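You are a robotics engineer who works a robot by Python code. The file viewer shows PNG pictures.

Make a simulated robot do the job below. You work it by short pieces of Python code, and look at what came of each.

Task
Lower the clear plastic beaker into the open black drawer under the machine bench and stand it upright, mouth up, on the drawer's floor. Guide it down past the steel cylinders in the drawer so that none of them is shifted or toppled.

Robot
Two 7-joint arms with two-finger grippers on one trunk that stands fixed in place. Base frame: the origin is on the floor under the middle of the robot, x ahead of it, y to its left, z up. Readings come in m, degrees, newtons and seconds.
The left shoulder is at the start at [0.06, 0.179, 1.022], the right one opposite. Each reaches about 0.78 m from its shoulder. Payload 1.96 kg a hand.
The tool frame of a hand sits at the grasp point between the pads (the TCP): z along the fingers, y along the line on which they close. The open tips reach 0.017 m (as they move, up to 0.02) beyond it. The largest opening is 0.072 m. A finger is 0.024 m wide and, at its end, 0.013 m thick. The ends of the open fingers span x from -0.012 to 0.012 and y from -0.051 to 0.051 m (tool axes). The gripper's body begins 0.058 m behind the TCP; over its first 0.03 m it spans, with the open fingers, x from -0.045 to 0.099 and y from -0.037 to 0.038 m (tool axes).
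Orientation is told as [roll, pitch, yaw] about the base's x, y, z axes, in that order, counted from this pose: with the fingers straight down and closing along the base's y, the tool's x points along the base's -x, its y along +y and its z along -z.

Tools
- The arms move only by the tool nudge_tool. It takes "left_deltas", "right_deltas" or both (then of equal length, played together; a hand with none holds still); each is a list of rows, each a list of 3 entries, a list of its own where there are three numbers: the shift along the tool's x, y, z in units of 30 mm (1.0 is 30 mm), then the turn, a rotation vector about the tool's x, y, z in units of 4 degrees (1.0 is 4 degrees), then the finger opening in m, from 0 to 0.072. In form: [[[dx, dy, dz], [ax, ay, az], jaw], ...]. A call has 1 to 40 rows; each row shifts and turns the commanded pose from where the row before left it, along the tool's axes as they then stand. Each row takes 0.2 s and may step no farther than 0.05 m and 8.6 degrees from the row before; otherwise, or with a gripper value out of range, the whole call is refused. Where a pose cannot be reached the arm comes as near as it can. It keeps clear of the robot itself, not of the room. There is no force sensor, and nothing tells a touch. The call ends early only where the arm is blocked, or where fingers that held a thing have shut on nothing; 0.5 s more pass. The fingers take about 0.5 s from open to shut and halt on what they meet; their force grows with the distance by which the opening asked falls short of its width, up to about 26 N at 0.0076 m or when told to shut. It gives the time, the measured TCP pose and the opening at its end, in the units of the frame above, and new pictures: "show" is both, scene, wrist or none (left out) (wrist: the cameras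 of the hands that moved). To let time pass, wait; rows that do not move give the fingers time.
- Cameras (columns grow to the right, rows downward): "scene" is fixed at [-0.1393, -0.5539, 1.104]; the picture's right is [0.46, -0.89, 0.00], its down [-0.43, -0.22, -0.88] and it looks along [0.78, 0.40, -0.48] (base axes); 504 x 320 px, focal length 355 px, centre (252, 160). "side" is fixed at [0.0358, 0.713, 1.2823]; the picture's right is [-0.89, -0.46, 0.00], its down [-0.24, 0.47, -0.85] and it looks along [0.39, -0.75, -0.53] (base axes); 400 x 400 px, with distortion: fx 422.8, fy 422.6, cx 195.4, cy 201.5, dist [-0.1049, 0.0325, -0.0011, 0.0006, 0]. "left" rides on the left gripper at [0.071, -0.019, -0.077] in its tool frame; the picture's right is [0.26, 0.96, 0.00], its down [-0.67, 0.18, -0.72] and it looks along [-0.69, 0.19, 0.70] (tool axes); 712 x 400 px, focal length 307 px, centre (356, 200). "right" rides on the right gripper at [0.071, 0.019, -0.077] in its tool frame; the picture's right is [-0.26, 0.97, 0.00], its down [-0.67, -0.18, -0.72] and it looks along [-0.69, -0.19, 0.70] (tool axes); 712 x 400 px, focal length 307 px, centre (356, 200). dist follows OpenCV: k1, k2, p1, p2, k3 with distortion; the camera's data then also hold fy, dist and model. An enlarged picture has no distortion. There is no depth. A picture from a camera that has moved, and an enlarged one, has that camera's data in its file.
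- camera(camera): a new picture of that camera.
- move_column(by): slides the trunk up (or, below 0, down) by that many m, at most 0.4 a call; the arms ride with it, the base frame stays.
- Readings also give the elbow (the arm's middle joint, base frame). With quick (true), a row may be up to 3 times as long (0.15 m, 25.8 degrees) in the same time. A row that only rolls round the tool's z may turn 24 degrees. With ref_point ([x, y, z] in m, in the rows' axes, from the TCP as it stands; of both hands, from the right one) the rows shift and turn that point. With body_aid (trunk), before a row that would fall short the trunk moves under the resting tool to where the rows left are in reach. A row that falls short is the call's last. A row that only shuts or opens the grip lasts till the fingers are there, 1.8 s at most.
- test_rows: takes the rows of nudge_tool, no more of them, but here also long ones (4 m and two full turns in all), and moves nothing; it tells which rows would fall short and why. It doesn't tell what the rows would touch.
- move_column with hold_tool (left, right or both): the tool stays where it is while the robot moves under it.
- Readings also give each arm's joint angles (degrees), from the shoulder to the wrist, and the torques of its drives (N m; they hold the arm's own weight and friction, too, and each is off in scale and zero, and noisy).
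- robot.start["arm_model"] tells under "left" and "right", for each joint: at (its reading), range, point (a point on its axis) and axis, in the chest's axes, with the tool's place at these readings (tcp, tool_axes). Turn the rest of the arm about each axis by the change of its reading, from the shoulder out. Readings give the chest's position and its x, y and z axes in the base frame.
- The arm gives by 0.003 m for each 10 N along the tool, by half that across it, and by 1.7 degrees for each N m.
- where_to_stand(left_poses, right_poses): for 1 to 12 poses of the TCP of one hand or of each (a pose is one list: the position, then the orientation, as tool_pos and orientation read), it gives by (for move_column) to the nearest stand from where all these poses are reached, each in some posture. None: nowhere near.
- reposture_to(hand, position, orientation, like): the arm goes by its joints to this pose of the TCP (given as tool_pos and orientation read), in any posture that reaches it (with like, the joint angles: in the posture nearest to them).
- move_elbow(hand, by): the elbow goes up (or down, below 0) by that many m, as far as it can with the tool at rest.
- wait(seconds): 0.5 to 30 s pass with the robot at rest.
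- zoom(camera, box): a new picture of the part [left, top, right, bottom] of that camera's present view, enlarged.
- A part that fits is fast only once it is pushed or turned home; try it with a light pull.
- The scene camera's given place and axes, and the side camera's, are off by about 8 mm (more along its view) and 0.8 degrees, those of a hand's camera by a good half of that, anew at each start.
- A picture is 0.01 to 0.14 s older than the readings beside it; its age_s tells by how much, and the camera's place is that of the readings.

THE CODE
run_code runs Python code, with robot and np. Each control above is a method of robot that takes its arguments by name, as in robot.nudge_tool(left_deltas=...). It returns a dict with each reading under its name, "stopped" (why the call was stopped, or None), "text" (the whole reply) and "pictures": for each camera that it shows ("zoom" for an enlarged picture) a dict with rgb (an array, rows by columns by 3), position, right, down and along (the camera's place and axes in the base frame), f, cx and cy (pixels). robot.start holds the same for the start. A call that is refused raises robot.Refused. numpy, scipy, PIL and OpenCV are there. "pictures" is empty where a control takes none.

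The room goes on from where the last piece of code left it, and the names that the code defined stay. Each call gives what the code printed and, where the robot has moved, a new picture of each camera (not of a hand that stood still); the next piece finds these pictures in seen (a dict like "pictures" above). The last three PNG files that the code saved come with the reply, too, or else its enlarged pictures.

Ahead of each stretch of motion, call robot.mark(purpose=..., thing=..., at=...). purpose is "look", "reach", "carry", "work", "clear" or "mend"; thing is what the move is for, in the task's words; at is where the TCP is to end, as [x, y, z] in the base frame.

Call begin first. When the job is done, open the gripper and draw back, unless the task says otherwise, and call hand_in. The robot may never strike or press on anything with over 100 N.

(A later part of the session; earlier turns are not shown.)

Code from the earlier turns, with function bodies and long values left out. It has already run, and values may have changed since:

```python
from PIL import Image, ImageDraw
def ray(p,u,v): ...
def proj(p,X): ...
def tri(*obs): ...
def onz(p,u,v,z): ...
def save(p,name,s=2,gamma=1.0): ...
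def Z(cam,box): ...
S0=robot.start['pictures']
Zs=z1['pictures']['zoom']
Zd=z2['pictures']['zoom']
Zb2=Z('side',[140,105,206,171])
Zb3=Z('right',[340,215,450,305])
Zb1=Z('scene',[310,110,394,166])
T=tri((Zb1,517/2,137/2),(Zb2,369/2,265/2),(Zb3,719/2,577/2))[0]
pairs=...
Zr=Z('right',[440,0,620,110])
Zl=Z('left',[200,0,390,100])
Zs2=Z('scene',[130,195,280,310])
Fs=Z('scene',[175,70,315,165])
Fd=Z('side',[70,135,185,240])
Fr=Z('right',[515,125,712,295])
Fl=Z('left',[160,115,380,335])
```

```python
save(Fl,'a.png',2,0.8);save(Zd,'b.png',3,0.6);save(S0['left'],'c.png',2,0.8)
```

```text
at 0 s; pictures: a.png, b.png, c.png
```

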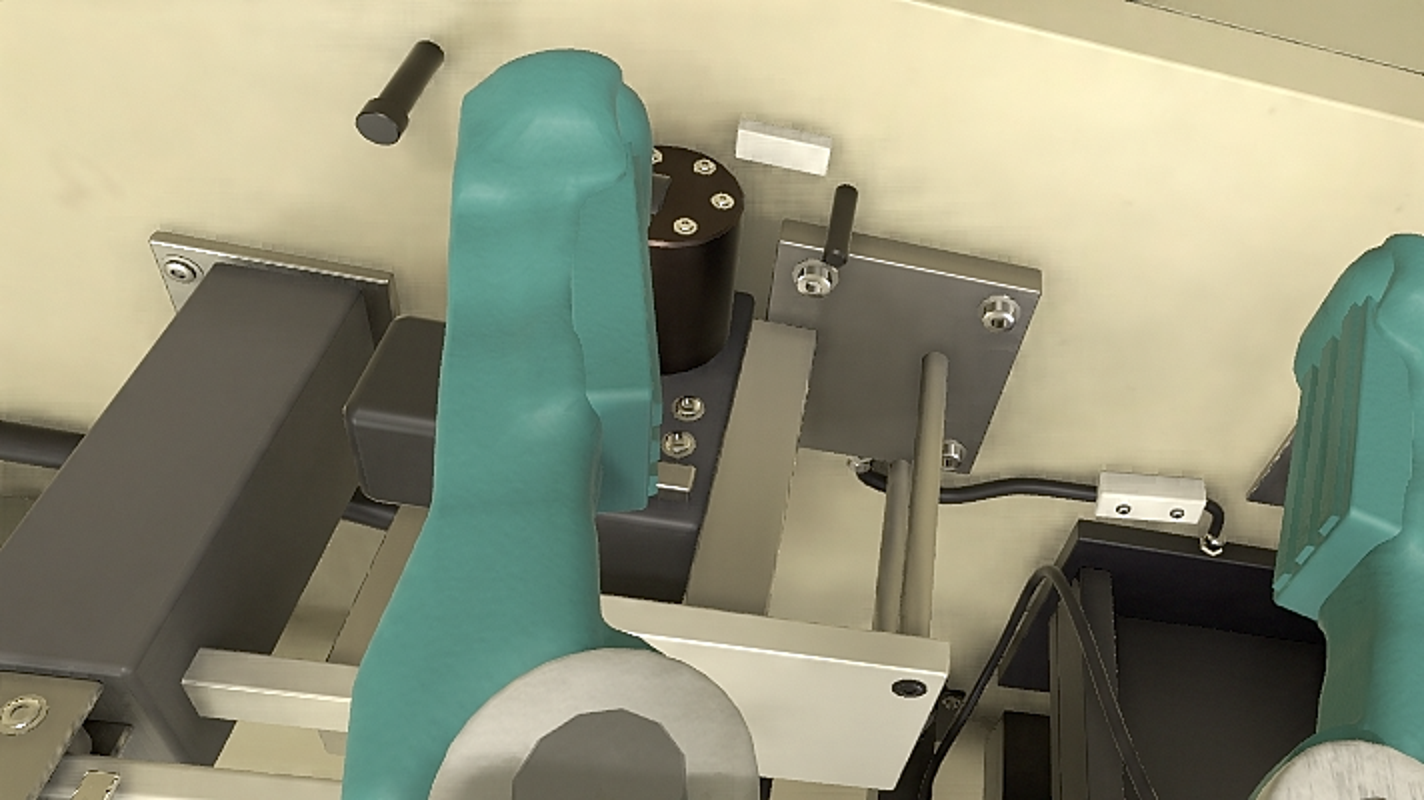

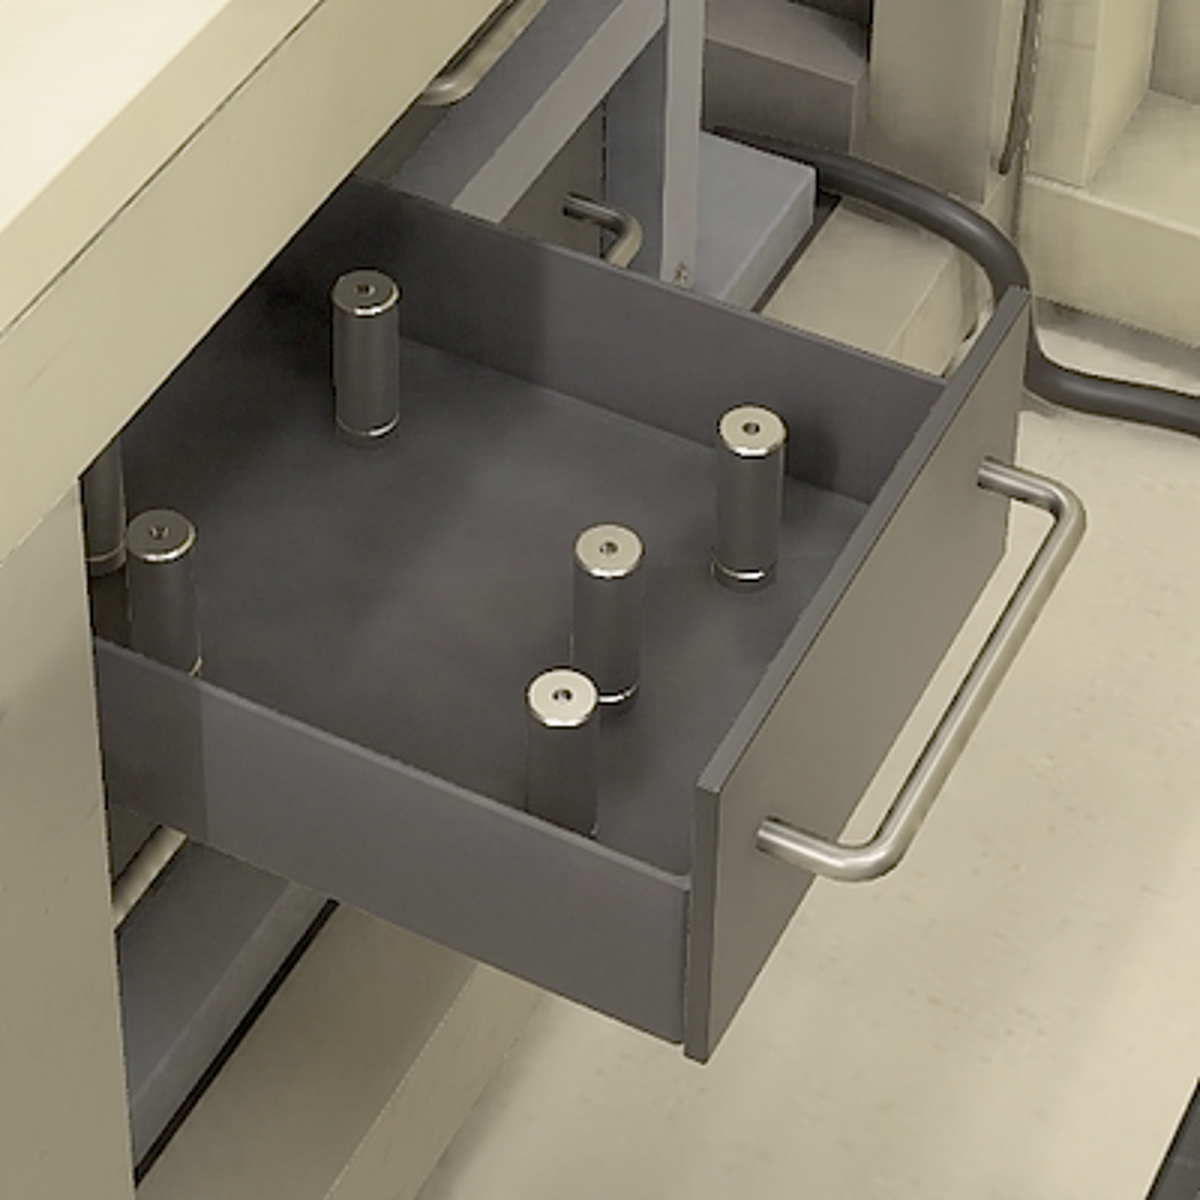

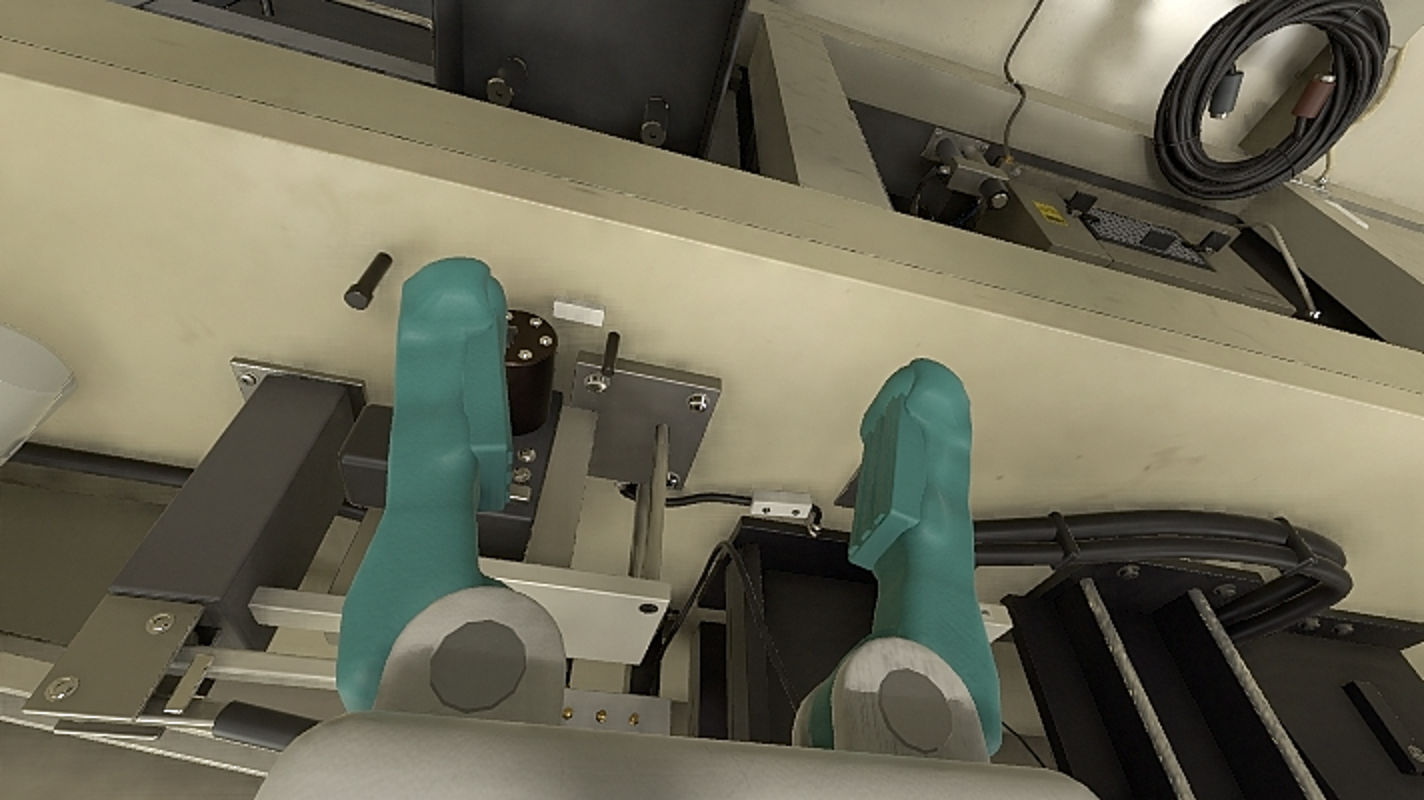

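```python
from scipy.optimize import least_squares
from scipy.spatial.transform import Rotation as Rot
V={'Fs':(Fs,'scene',3),'Fd':(Fd,'side',3),'Fr':(Fr,'right',2),'Fl':(Fl,'left',2),'Zs2':(Zs2,'scene',3),'Zd':(Zd,'side',3),'Zr':(Zr,'right',2),'Zl':(Zl,'left',2),
'Zb1':(Zb1,'scene',2),'Zb2':(Zb2,'side',2),'Zb3':(Zb3,'right',2),'s':(S0['scene'],'scene',3),'d':(S0['side'],'side',3),'r':(S0['right'],'right',2),'l':(S0['left'],'left',2)}
OBS={
'bolt':[('Fs',717,739),('Fd',1055,573),('Fr',630,208),('Fl',379,127)],
'pin':[('Fs',331,622),('Fd',712,811),('Fr',1101,155),('Fl',836,257)],
's1':[('Fs',460,646),('Fd',835,711),('Fr',941,184),('Fl',685,226)],
's2':[('Fs',436,690),('Fd',819,775),('Fr',944,147),('Fl',722,201)],
's3':[('Fs',465,747),('Fd',840,808),('Fr',885,124),('Fl',705,166)],
'b1':[('Fs',215,591),('Fd',464,957),('Fr',1261,154),('Fl',999,318)],
'b2':[('Fs',409,636),('Fd',626,822),('Fr',1018,200),('Fl',813,284)],
'k1':[('Fs',299,137),('Fd',342,431),('Fl',909,688)],
'k2':[('Fd',654,223),('Fr',957,635)],
'brass':[('Fs',627,617),('Fd',878,577),('Fr',790,276)],
'pl':[('Fs',1109,151),('Zb2',62,265),('Fl',22,714)],
'pl2':[('Fs',1189,35),('Zb2',102,104),('l',62,688)],
'A':[('Zs2',484,416),('Zd',562,695)],
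'B':[('Zs2',662,450),('Zd',608,548)],
'C':[('Zs2',813,558),('Zd',751,428)],
'D':[('Zs2',1043,289),('Zd',365,289),('Zr',397,568),('Zl',373,349)],
'E':[('Zs2',737,178),('Zd',160,532),('Zr',902,438),('Zl',948,505)],
'btop':[('Zb1',517,137),('Zb2',369,265),('Zb3',719,577)],
'bbot':[('Zb1',459,518),('Zb2',376,585),('Zb3',682,195)],
'fpL':[('Zs2',188,392),('Zd',716,792)],
'fpR':[('Zs2',819,669),('Zd',1030,291)],
}
cams=['scene','side','left','right']
def corr(p,c,x=None):
    x=CORR[c] if x is None else x
    M=np.c_[p['right'],p['down'],p['along']]
    q=dict(p);M2=M@Rot.from_rotvec(x[3:]).as_matrix()
    q['position']=np.array(p['position'])+M@x[:3];q['right'],q['down'],q['along']=M2.T
    return q
def bundle(extra=None):
    global CORR,PTS
    names=list(OBS)
    X0=[tri(*[(V[v][0],u/V[v][2],w/V[v][2]) for v,u,w in OBS[n]])[0] for n in names]
    def res(x,ret=False):
        C={c:x[6*i:6*i+6] for i,c in enumerate(cams)};P=x[24:].reshape(-1,3);r=[];d={}
        Q={v:corr(V[v][0],V[v][1],C[V[v][1]]) for v in V}
        for n,X in zip(names,P):
            for v,u,w in OBS[n]:
                e=(proj(Q[v],X)[0]-np.array([u,w])/V[v][2]);r+=list(e/(2.0 if n in('btop','bbot') else 0.7));d[(n,v)]=e.round(1)
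        for c in cams:
            s=1 if c in('scene','side') else .55
            r+=list(C[c][:3]/(np.array([.004,.004,.007])*s))+list(C[c][3:]/(np.radians(.5)*s))
        Pd=dict(zip(names,P))
        zs=np.array([Pd[k][2] for k in 'ABCDE']);r+=list((zs-zs.mean())/.0005)
        r+=[(Pd['k1'][2]-Pd['k2'][2])/.0005]
        if extra: r+=extra(C,Pd)
        return d if ret else np.array(r)
    s=least_squares(res,np.r_[np.zeros(24),np.ravel(X0)])
    CORR={c:s.x[6*i:6*i+6] for i,c in enumerate(cams)};PTS=dict(zip(names,s.x[24:].reshape(-1,3)))
    for c in cams: print(c,(CORR[c][:3]*1000).round(1),np.degrees(CORR[c][3:]).round(2))
    for n in names: print(n,PTS[n].round(4))
    print('cost',s.cost,{k:v for k,v in res(s.x,True).items() if abs(v).max()>1.2})
bundle()
def vz(v,u,w,z): return onz(corr(V[v][0],V[v][1]),u/V[v][2],w/V[v][2],z)
def vx(v,u,w,x,ax=0):
    o,d=ray(corr(V[v][0],V[v][1]),u/V[v][2],w/V[v][2]);return (o+d*(x-o[ax])/d[ax]).round(4)
Hd=Z('side',[150,20,270,185]);Hs=Z('scene',[200,0,320,115]);Hs2=Z('scene',[90,0,190,100])
save(Hd,'a.png',3,0.7);save(Hs,'b.png',3,0.7);save(Hs2,'c.png',3,0.7)
```

```text
scene [ 0.1  4.9 -1.4] [-0.33 -0.31 -0.66]
side [-0.7  0.7  5.2] [-0.35 -0.23 -0.32]
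left [ 0.9 -1.3 -0.4] [-0.03  0.03 -0.17]
right [ 0.5  2.9 -2. ] [ 0.2  -0.18  0.47]
bolt [ 0.5639 -0.1518  0.6935]
pin [ 0.5844 -0.0186  0.6886]
s1 [ 0.5781 -0.0653  0.6942]
s2 [ 0.5782 -0.0568  0.6794]
s3 [ 0.5783 -0.0652  0.6644]
b1 [0.6145 0.0435 0.6728]
b2 [ 0.6142 -0.0234  0.6734]
k1 [0.6464 0.0265 0.8007]
k2 [ 0.6467 -0.0987  0.8007]
brass [ 0.5918 -0.1089  0.7069]
pl [ 0.675  -0.2039  0.8243]
pl2 [ 0.6748 -0.2239  0.8565]
A [ 0.4142 -0.015   0.4113]
B [ 0.4297 -0.0763  0.4112]
C [ 0.4131 -0.1465  0.4113]
D [ 0.5586 -0.1467  0.4114]
E [ 0.5585 -0.0162  0.4114]
btop [ 0.7076 -0.3943  0.749 ]
bbot [ 0.7089 -0.3942  0.6533]
fpL [0.34   0.0359 0.4584]
fpR [ 0.3404 -0.1996  0.4586]
cost 13.213144491200607 {('bbot', 'Zb3'): array([-1.3, -0.8])}
at 0 s; pictures: a.png, b.png, c.png
```

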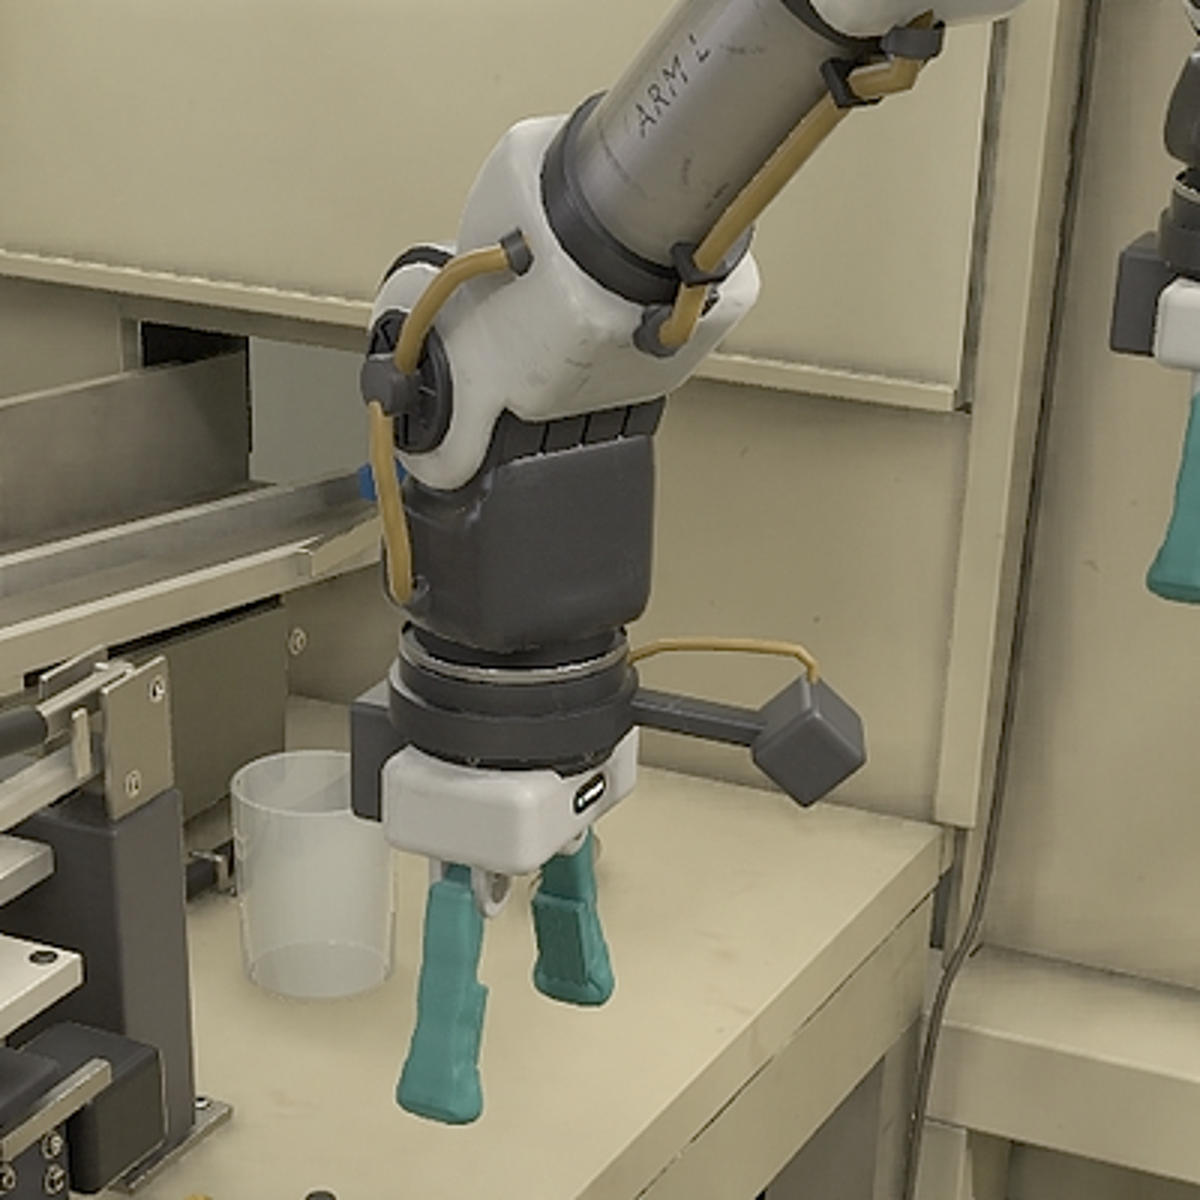

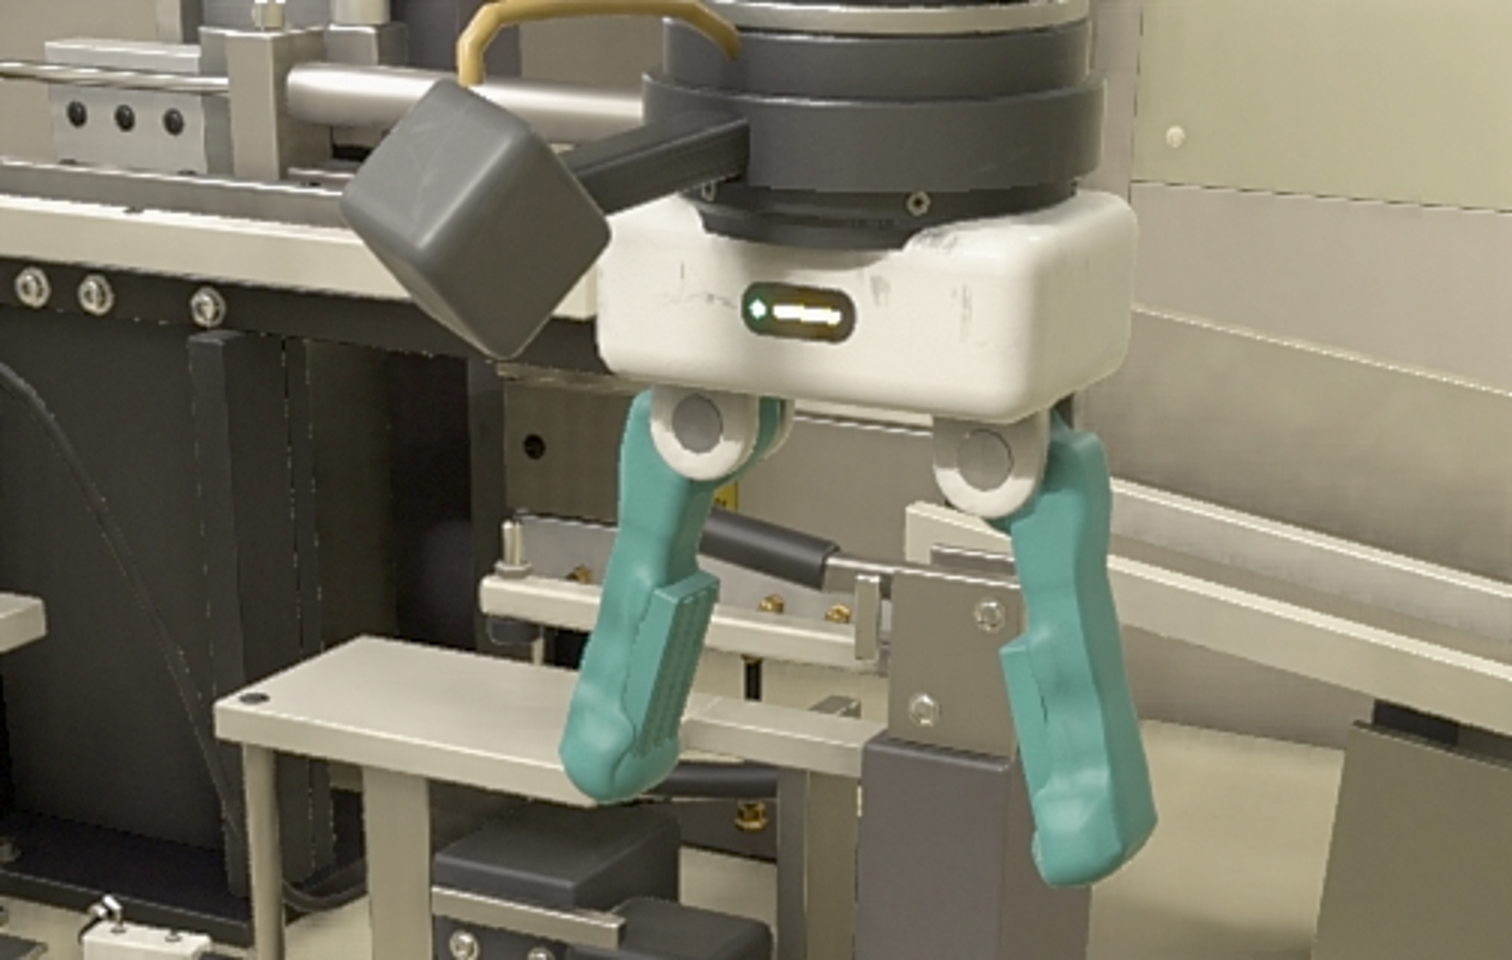

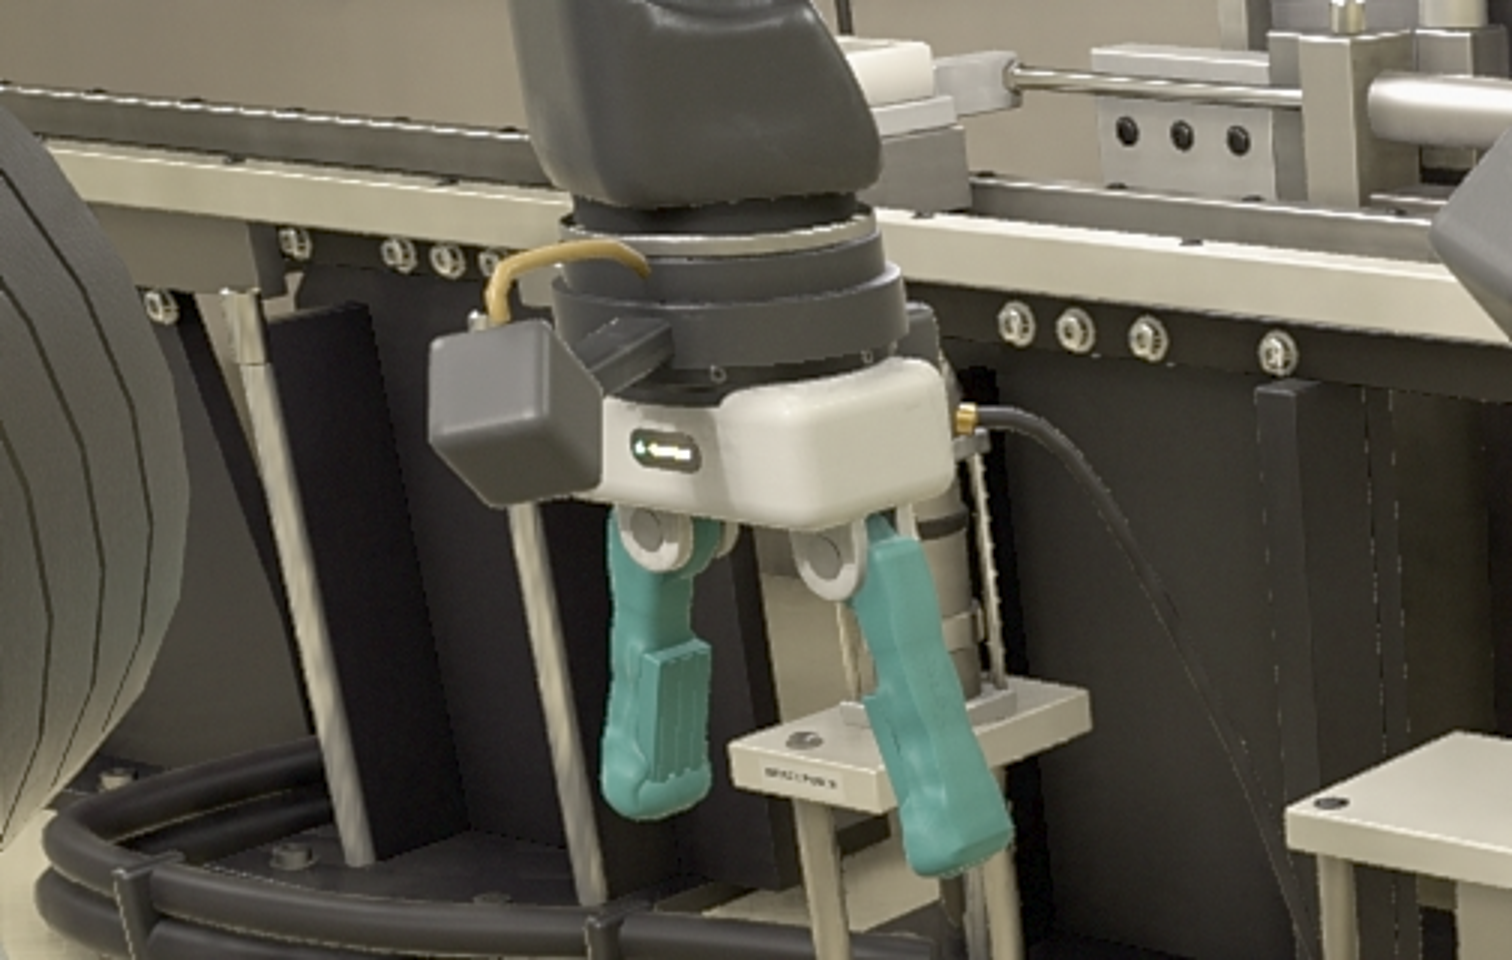

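```python
V.update({'Hs':(Hs,'scene',3),'Hs2':(Hs2,'scene',3),'Hd':(Hd,'side',3)})
R0=np.diag([-1.,1,-1])
def Rtool(o): return Rot.from_euler('xyz',o,degrees=True).as_matrix()@R0
def ori(R): return Rot.from_matrix(R@R0.T).as_euler('xyz',degrees=True)
st=robot.start
TP={h:(np.array(st[h+'_tool_pos']),Rtool(st[h+'_orientation'])) for h in('left','right')}
HOBS=[('Hs','right','h+',698,424),('Hs','right','h-',984,461),('Hs','right','led',757,308),
('Hs2','left','h+',645,531),('Hs2','left','h-',824,556),('Hs2','left','led',639,447),('Hd','left','led',583,802),
('r','right','h+',918,592),('r','right','h-',501,642),('l','left','h-',477,665),('l','left','h+',915,710)]
def bundle():
    global CORR,PTS,HP
    names=list(OBS)
    X0=[tri(*[(V[v][0],u/V[v][2],w/V[v][2]) for v,u,w in OBS[n]])[0] for n in names]
    def res(x,ret=False):
        C={c:x[6*i:6*i+6] for i,c in enumerate(cams)};H=x[24:30];P=x[30:].reshape(-1,3);r=[];d={}
        Q={v:corr(V[v][0],V[v][1],C[V[v][1]]) for v in V}
        for n,X in zip(names,P):
            for v,u,w in OBS[n]:
                e=(proj(Q[v],X)[0]-np.array([u,w])/V[v][2]);r+=list(e/(2.0 if n in('btop','bbot') else 0.7));d[(n,v)]=e.round(1)
        hp={'h+':H[:3],'h-':H[:3]*[1,-1,1],'led':H[3:]}
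        for v,h,n,u,w in HOBS:
            X=TP[h][0]+TP[h][1]@hp[n];q=Q[v]
            e=proj(q,X)[0]-np.array([u,w])/V[v][2];sg=q['f']*.0008/np.linalg.norm(X-q['position']);r+=list(e/sg);d[(n,v)]=(e/sg).round(1)
        for c in cams:
            s=1 if c in('scene','side') else .55
            r+=list(C[c][:3]/(np.array([.005,.005,.008])*s))+list(C[c][3:]/(np.radians(.5)*s))
        Pd=dict(zip(names,P))
        zs=np.array([Pd[k][2] for k in 'ABCDE']);r+=list((zs-zs.mean())/.0005)
        r+=[(Pd['k1'][2]-Pd['k2'][2])/.0005]
        return d if ret else np.array(r)
    s=least_squares(res,np.r_[np.zeros(24),.012,.02,-.055,.02,.005,-.07,np.ravel(X0)])
    CORR={c:s.x[6*i:6*i+6] for i,c in enumerate(cams)};PTS=dict(zip(names,s.x[30:].reshape(-1,3)));HP=s.x[24:30]
    for c in cams: print(c,(CORR[c][:3]*1000).round(1),np.degrees(CORR[c][3:]).round(2))
    sd=np.sqrt(np.diag(np.linalg.inv(s.jac.T@s.jac)))[30:].reshape(-1,3)
    for n,e in zip(names,sd): print(n,PTS[n].round(4),(e*1000).round(1))
    print(HP.round(4),'cost',s.cost,{k:v for k,v in res(s.x,True).items() if abs(v).max()>1.2})
bundle()
zb=PTS['bbot'][2]
print('bench z',vx('Fs',719,877,PTS['bolt'][0]),vx('Fd',1059,700,PTS['bolt'][1],1))
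print('top edge',vz('s',900,556,zb),vz('Fs',0,808,zb),vz('Fd',1200,808,zb),vz('Fd',805,1200,zb),vz('l',700,240,zb),vz('l',0,72,zb),vz('r',700,322,zb))
xe=vz('l',700,240,zb)[0]
print('low edge',vx('s',780,635,xe),vx('Zd',80,478,xe),vx('l',700,158,xe),vx('r',925,193,xe))
print('floor',vx('Zs2',1045,428,PTS['D'][0]),vx('Zd',367,428,PTS['D'][1],1),vx('Zd',744,572,PTS['C'][1],1),vx('Zs2',747,313,PTS['E'][0]))
print('F',vz('Zs2',892,131,PTS['D'][2]))
```

```text
scene [-0.   2.8 -1.7] [-0.51 -0.24 -0.82]
side [0.4 2.  7.3] [-0.26 -0.22 -0.46]
left [-0.1 -2.6 -0.5] [ 0.04 -0.   -0.34]
right [ 0.7  3.9 -1.9] [ 0.26 -0.32  0.26]
bolt [ 0.5631 -0.1532  0.6933] [2.8 0.8 2.6]
pin [ 0.5835 -0.0202  0.6879] [2.9 1.  2.6]
s1 [ 0.5772 -0.0668  0.6936] [2.9 0.9 2.6]
s2 [ 0.5773 -0.0583  0.6789] [2.9 0.9 2.7]
s3 [ 0.5775 -0.0668  0.6639] [2.9 0.9 2.7]
b1 [0.6135 0.0419 0.6718] [3.1 1.2 2.7]
b2 [ 0.6132 -0.0249  0.6726] [3.  1.  2.7]
k1 [0.6453 0.0253 0.7998] [3.  1.1 2.5]
k2 [ 0.6459 -0.0997  0.8   ] [2.9 0.9 2.5]
brass [ 0.591  -0.1102  0.7065] [2.9 0.9 2.6]
pl [ 0.6742 -0.2047  0.8239] [3.  1.  2.6]
pl2 [ 0.6741 -0.2245  0.8562] [3.  1.1 2.6]
A [ 0.4131 -0.0176  0.411 ] [3.  1.4 3.4]
B [ 0.4288 -0.0788  0.411 ] [3.  1.3 3.4]
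C [ 0.4123 -0.149   0.411 ] [3.  1.3 3.4]
D [ 0.5577 -0.1489  0.4111] [3.3 1.1 3.5]
E [ 0.5573 -0.0187  0.4109] [3.3 1.3 3.4]
btop [ 0.707  -0.3949  0.7494] [3.6 1.4 3. ]
bbot [ 0.7083 -0.3952  0.6536] [3.7 1.5 3.2]
fpL [0.339  0.0333 0.458 ] [2.8 1.5 3.1]
fpR [ 0.3397 -0.2018  0.4589] [2.8 1.2 3.3]
[ 0.0063  0.0248 -0.0503  0.0221  0.0067 -0.0722] cost 15.854518365890371 {('bbot', 'Zb3'): array([-1.5, -0.8])}
bench z [ 0.5631 -0.1535  0.6541] [ 0.5633 -0.1532  0.6535]
top edge [ 0.5116 -0.3368  0.6536] [0.5037 0.0328 0.6536] [ 0.5034 -0.1241  0.6536] [0.5038 0.0626 0.6536] [0.5045 0.0147 0.6536] [ 0.5066 -0.3117  0.6536] [ 0.5054 -0.4204  0.6536]
low edge [ 0.5045 -0.2404  0.5471] [0.5045 0.0898 0.5487] [0.5045 0.0128 0.5522] [ 0.5045 -0.2279  0.5496]
floor [ 0.5577 -0.1491  0.346 ] [ 0.5587 -0.1489  0.3476] [ 0.4128 -0.149   0.3465] [ 0.5573 -0.0189  0.3461]
F [ 0.6084 -0.054   0.4111]
at 0 s; pictures: none, as the robot has not moved
```

```python
def boxe(lo,hi):
    c=np.array([[x,y,z] for x in(lo[0],hi[0]) for y in(lo[1],hi[1]) for z in(lo[2],hi[2])])
    return [c[[i,j]] for i in range(8) for j in range(i) if bin(i^j).count('1')==1]
def circ(c,r,n=48):
    a=np.linspace(0,2*np.pi,n+1);return np.array(c)+np.c_[r*np.cos(a),r*np.sin(a),0*a]
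def over(p,c,lines,name,s=3,g=0.7):
    q=corr(p,c);im=(255*(p['rgb']/255.)**g).astype(np.uint8)
    im=Image.fromarray(im).resize((im.shape[1]*s,im.shape[0]*s),Image.BICUBIC);d=ImageDraw.Draw(im)
    for L in lines: d.line([tuple(x) for x in proj(q,L)*s],fill=(255,0,0),width=1)
    im.save(name)
def camframe(sg):
    al=np.array([-.69,-.187*sg,.699]);al/=np.linalg.norm(al);rt=np.array([-.262*sg,.965,0]);dn=np.cross(al,rt)
    return np.array([.071,.019*sg,-.077]),np.c_[rt,dn,al]
def handlines(sg):
    o,M=camframe(sg)
    L=boxe([-.022,-.038,-.084],[.022,.038,-.058])+boxe([-.045,-.018,-.095],[-.02,.018,-.058])+[circ([0,0,z],.035) for z in(-.088,-.103)]+[circ([0,0,z],.042) for z in(-.125,-.188)]
    L+=[o+e@M.T for e in boxe([-.012,-.012,-.026],[.012,.012,-.002])]
    return L
Lw=[TP['left'][0]+l@TP['left'][1].T for l in handlines(-1)]
over(Hd,'side',Lw,'a.png')
print('side wall R top',vx('Zd',945,380,.35),vx('Zs2',838,752,.35),'L top',vx('Zd',688,880,.35),vx('Zd',683,1045,.35),'floor R edge',vz('Zd',600,404,.346),vz('Zl',237,200,.346),vz('Zs2',600,322,.346),vz('Zr',990,260,.346),vz('Zs2',828,98,.346))
print(vz('Zd',695,786,.458),vz('Zd',716,792,.458))
CYL=np.array([PTS[k][:2] for k in 'ABCDE']+[[.6084,-.054]])
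DL=[circ([*c,z],.011) for c in CYL for z in(.346,.411)]+boxe([.339,-.202,.335],[.349,.033,.458])+boxe([.349,-.192,.346],[.68,.024,.42])+[circ([.505,-.084,z],.039) for z in(.346,.442)]
over(Zd,'side',DL,'b.png',3,.6)
over(Zb3,'right',[circ([.7075,-.395,z],.039) for z in(.6536,.7494)],'c.png',2,1)
```

```text
side wall R top [ 0.35   -0.1569  0.4524] [ 0.35   -0.1992  0.4138] L top [0.35   0.0252 0.4077] [0.35   0.0248 0.3357] floor R edge [ 0.4931 -0.1997  0.346 ] [ 0.5592 -0.1963  0.346 ] [0.5265 0.027  0.346 ] [0.5457 0.0295 0.346 ] [0.6851 0.0288 0.346 ]
[0.3447 0.0343 0.458 ] [0.3386 0.0335 0.458 ]
at 0 s; pictures: a.png, b.png, c.png
```

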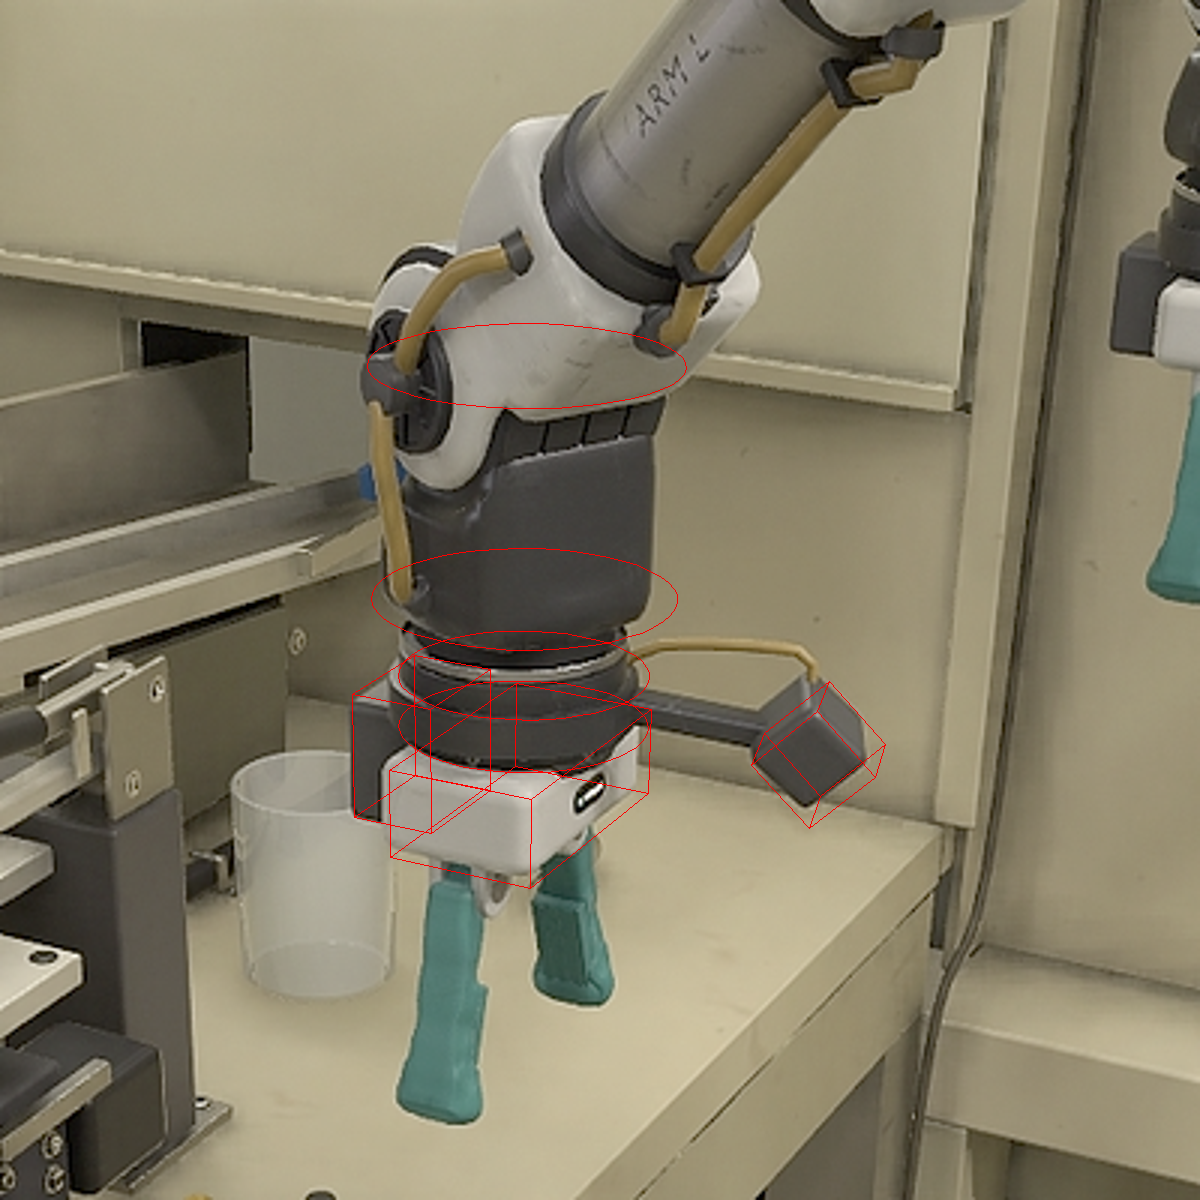

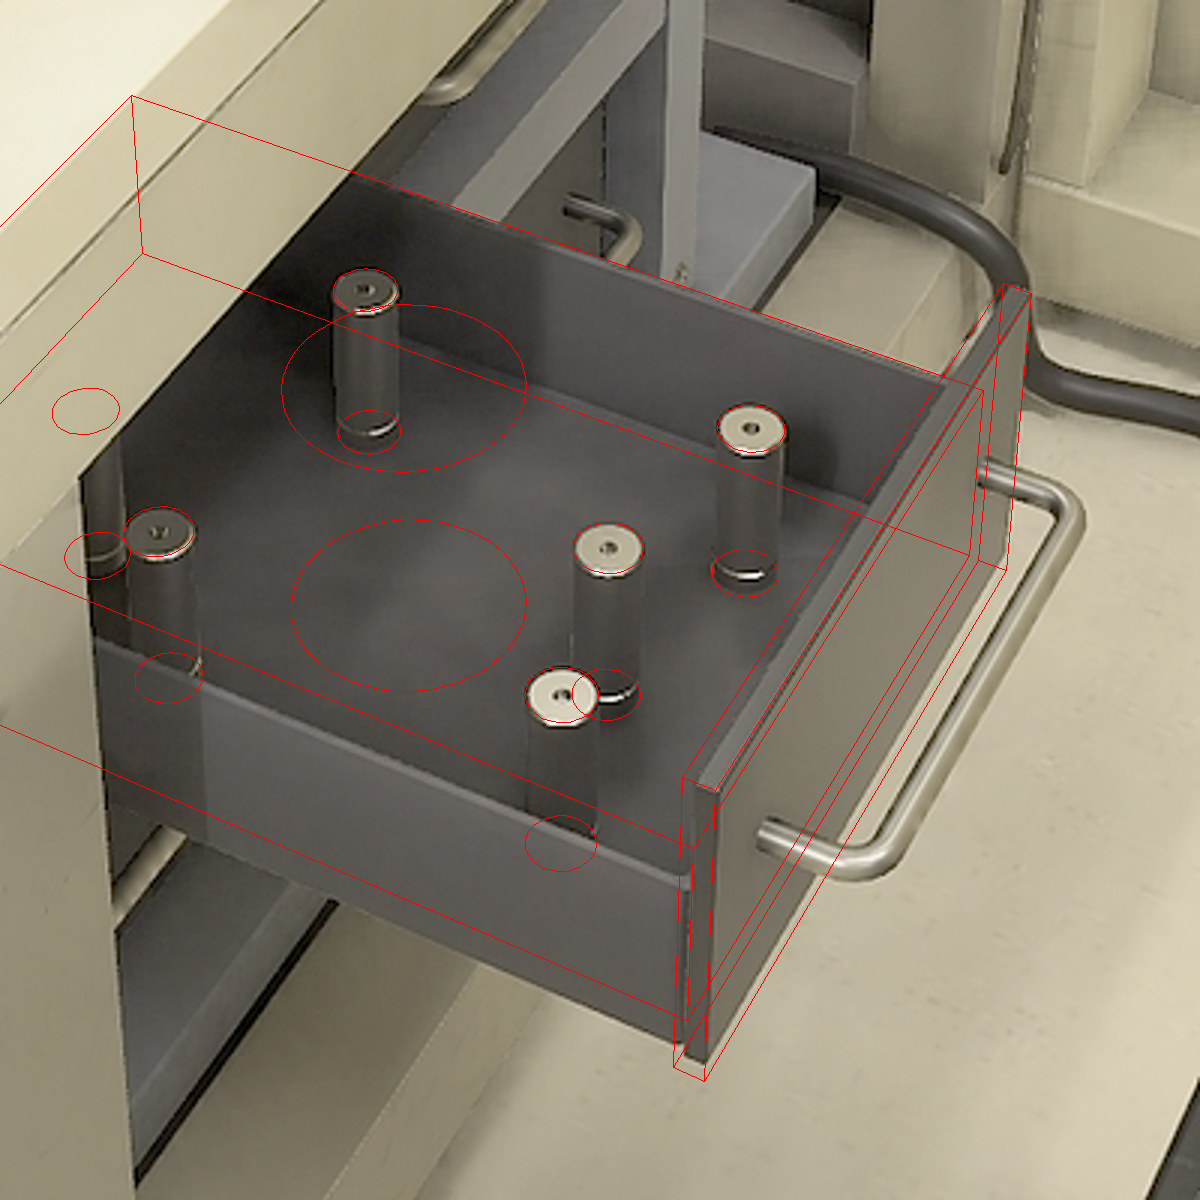

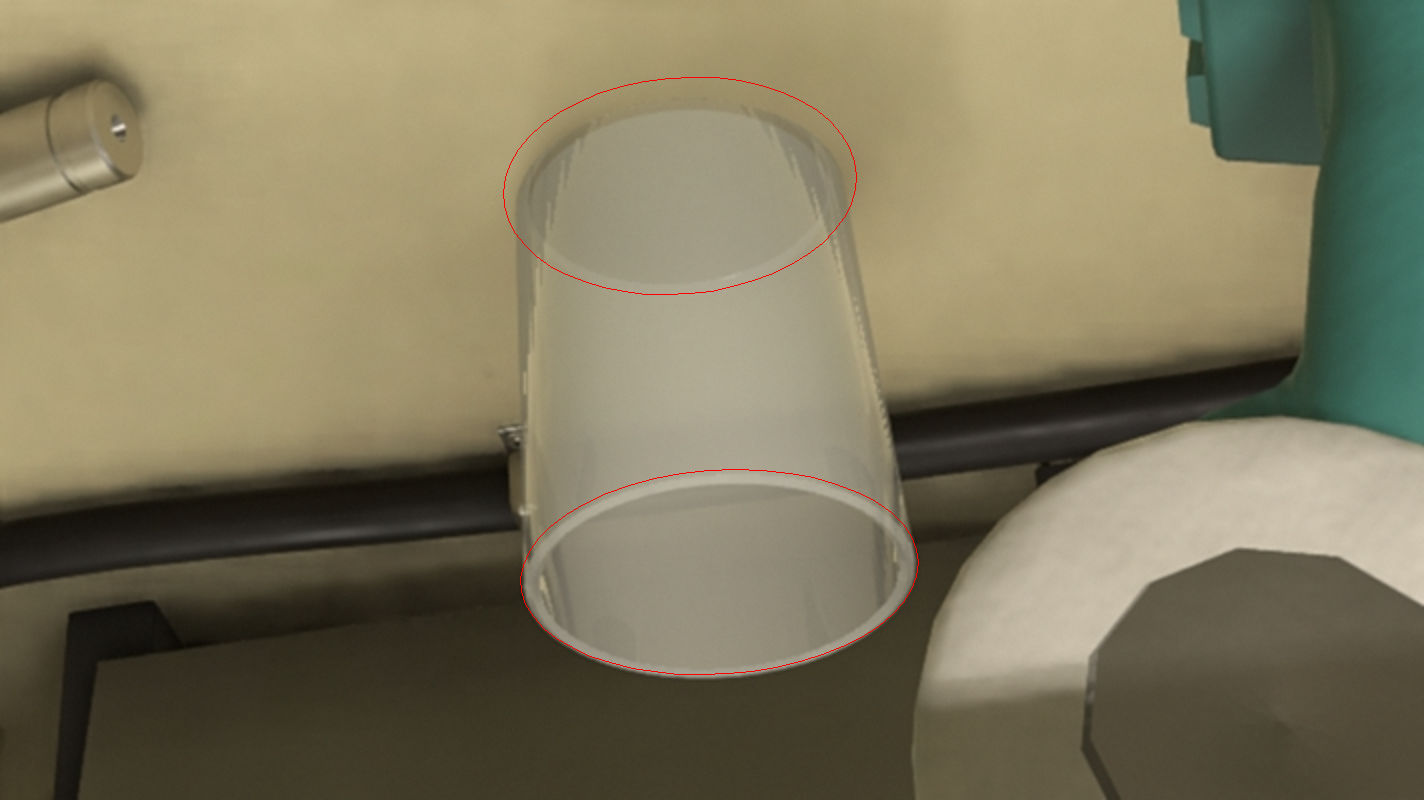

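```python
def dens(L,st=.007):
    out=[]
    for l in L:
        for a,b in zip(l[:-1],l[1:]):
            n=max(1,int(np.ceil(np.linalg.norm(b-a)/st)));out+=list(np.linspace(a,b,n+1))
    return np.unique(np.round(out,4),axis=0)
def handpts(sg,op=0.003):
    L=handlines(sg)+boxe([-.012,-.014-op/2,-.02],[.012,.014+op/2,.02])+boxe([-.008,-.036,-.058],[.008,.036,-.04])
    o,M=camframe(sg)
    L+=[np.array([[.03,.008*sg,-.09],[.07,.019*sg,-.088]]),circ([0,0,-.188],.055),circ([0,0,-.155],.05)]
    return dens(L,.012)
HPts=handpts(1)
BP=np.vstack([circ([0,0,z],.0365+.002*z/.096,32)[:-1] for z in np.linspace(0,.096,5)])
def sbox(P,lo,hi):
    q=np.maximum(np.array(lo)-P,P-np.array(hi));return np.linalg.norm(np.maximum(q,0),axis=-1)+np.minimum(q.max(-1),0)
def scyl(P,c):
    a=np.linalg.norm(P[...,:2]-c,axis=-1)-.011;b=P[...,2]-.411
    return np.hypot(np.maximum(a,0),np.maximum(b,0))+np.minimum(np.maximum(a,b),0)
def sd_all(P):
    d={'bench':sbox(P,[.504,-.8,.549],[1.3,1,.6536]),'front':sbox(P,[.338,-.203,.335],[.347,.034,.458]),'wR':sbox(P,[.34,-.201,.335],[.69,-.196,.413]),'wL':sbox(P,[.34,.026,.335],[.69,.031,.413])}
    for k,c in zip('ABCDEF',CYL): d[k]=scyl(P,c)
    return d
def grasp(th,psi,s,depth=.012):
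    R=Rtool([0,-th,psi]); t=-s*R[:,1]*.037+np.array([0,0,.096-depth])   # beaker centre lies at s*y of the tool
    return R,t
from scipy import ndimage
gx=np.arange(.43,.525,.004);gy=np.arange(-.15,-.02,.008);gz=np.arange(.346,.475,.006)
G=np.stack(np.meshgrid(gx,gy,gz,indexing='ij'),-1).astype(np.float32)
def field(P):
    return np.stack([np.min([v.min(-1) for v in sd_all(g[:,:,None,:]+P).values()],0) for g in G])
FB=field(BP)
def bottleneck(F):
    for c in np.arange(.035,0,-.001):
        lab,n=ndimage.label(F>=c,np.ones((3,3,3)))
        k=set(np.unique(lab[:,:,0]))&set(np.unique(lab[:,:,-1]))-{0}
        k.discard(0)
        if k: return round(c,3)
    return 0
print(len(HPts),'beaker alone',bottleneck(FB))
import time
t0=time.time()
for th in(30,38,45):
  for s in(1,-1):
    for a in(0,20,40):
        psi=-s*a
        R,t=grasp(th,psi,s);F=np.minimum(FB,field(t+HPts@R.T))
        i=np.unravel_index(F[:,:,0].argmax(),F.shape[:2])
        print(th,s,psi,bottleneck(F),'end',F[:,:,0].max().round(3),G[i][0].round(3))
print(time.time()-t0)
```

```text
471 beaker alone 0.019
30 1 0 0.017 end 0.02 [ 0.498 -0.11   0.346]
30 1 -20 0.019 end 0.022 [ 0.502 -0.102  0.346]
30 1 -40 0.019 end 0.025 [ 0.502 -0.094  0.346]
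30 -1 0 0.017 end 0.02 [ 0.498 -0.11   0.346]
30 -1 20 0.014 end 0.017 [ 0.51  -0.102  0.346]
30 -1 40 0.016 end 0.019 [ 0.51  -0.094  0.346]
38 1 0 0.017 end 0.026 [ 0.506 -0.078  0.346]
38 1 -20 0.019 end 0.028 [ 0.51  -0.086  0.346]
38 1 -40 0.019 end 0.026 [ 0.502 -0.094  0.346]
38 -1 0 0.017 end 0.026 [ 0.506 -0.094  0.346]
38 -1 20 0.015 end 0.022 [ 0.514 -0.094  0.346]
38 -1 40 0.016 end 0.023 [ 0.518 -0.086  0.346]
45 1 0 0.015 end 0.023 [ 0.506 -0.094  0.346]
45 1 -20 0.019 end 0.023 [ 0.506 -0.086  0.346]
45 1 -40 0.019 end 0.021 [ 0.49  -0.118  0.346]
45 -1 0 0.015 end 0.02 [ 0.502 -0.11   0.346]
45 -1 20 0.013 end 0.022 [ 0.514 -0.094  0.346]
45 -1 40 0.015 end 0.023 [ 0.518 -0.078  0.346]
41.828091859817505
at 0 s; pictures: none, as the robot has not moved
```

```python
def vtri(*o): return tri(*[(corr(V[v][0],V[v][1]),u/V[v][2],w/V[v][2]) for v,u,w in o])
def intool(X,h='right'): return ((X-TP[h][0])@TP[h][1]).round(4)
for n,o in {'top near':(('Fr',187,345),('Hs',677,598)),'top far':(('Fr',199,505),('Hs',718,578)),'bot near':(('Fr',222,85),('Hs',637,757)),'-y top near':(('r',549,528),('Hs',1003,652)),'-y top near2':(('r',527,470),('Hs',1003,652))}.items():
    X,e=vtri(*o);print(n,intool(X),e)
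BK=np.array([.708,-.395,.6536]);GOAL=np.array([.506,-.088,.346])
for th in (30,35,38):
    R,t=grasp(th,-25,1)
    poses=[list(BK+t)+list(ori(R)),list(BK+t+[-.02,0,.06])+list(ori(R)),list(GOAL+t)+list(ori(R)),list(np.array([.43,-.15,.66])+t)+list(ori(R)),list(np.array([.44,-.1,.45])+t)+list(ori(R))]
    print(robot.where_to_stand(right_poses=[[float(x) for x in p] for p in poses])['text'])
save(Z('right',[190,140,330,300]),'a.png',2,.7)
save(Z('side',[170,125,236,191]),'b.png',2,.7)
```

```text
top near [ 0.0055  0.0288 -0.021 ] [0.0, 0.0]
top far [-0.0099  0.0288 -0.021 ] [0.0003, 0.0003]
bot near [0.0013 0.0378 0.0089] [0.0007, 0.0007]
-y top near [-0.0042 -0.0282 -0.0218] [0.0043, 0.0043]
-y top near2 [ 0.0041 -0.0295 -0.0204] [0.0003, 0.0003]
by: None
by: None
by: None
at 0 s; pictures: scene, side, a.png, b.png
```

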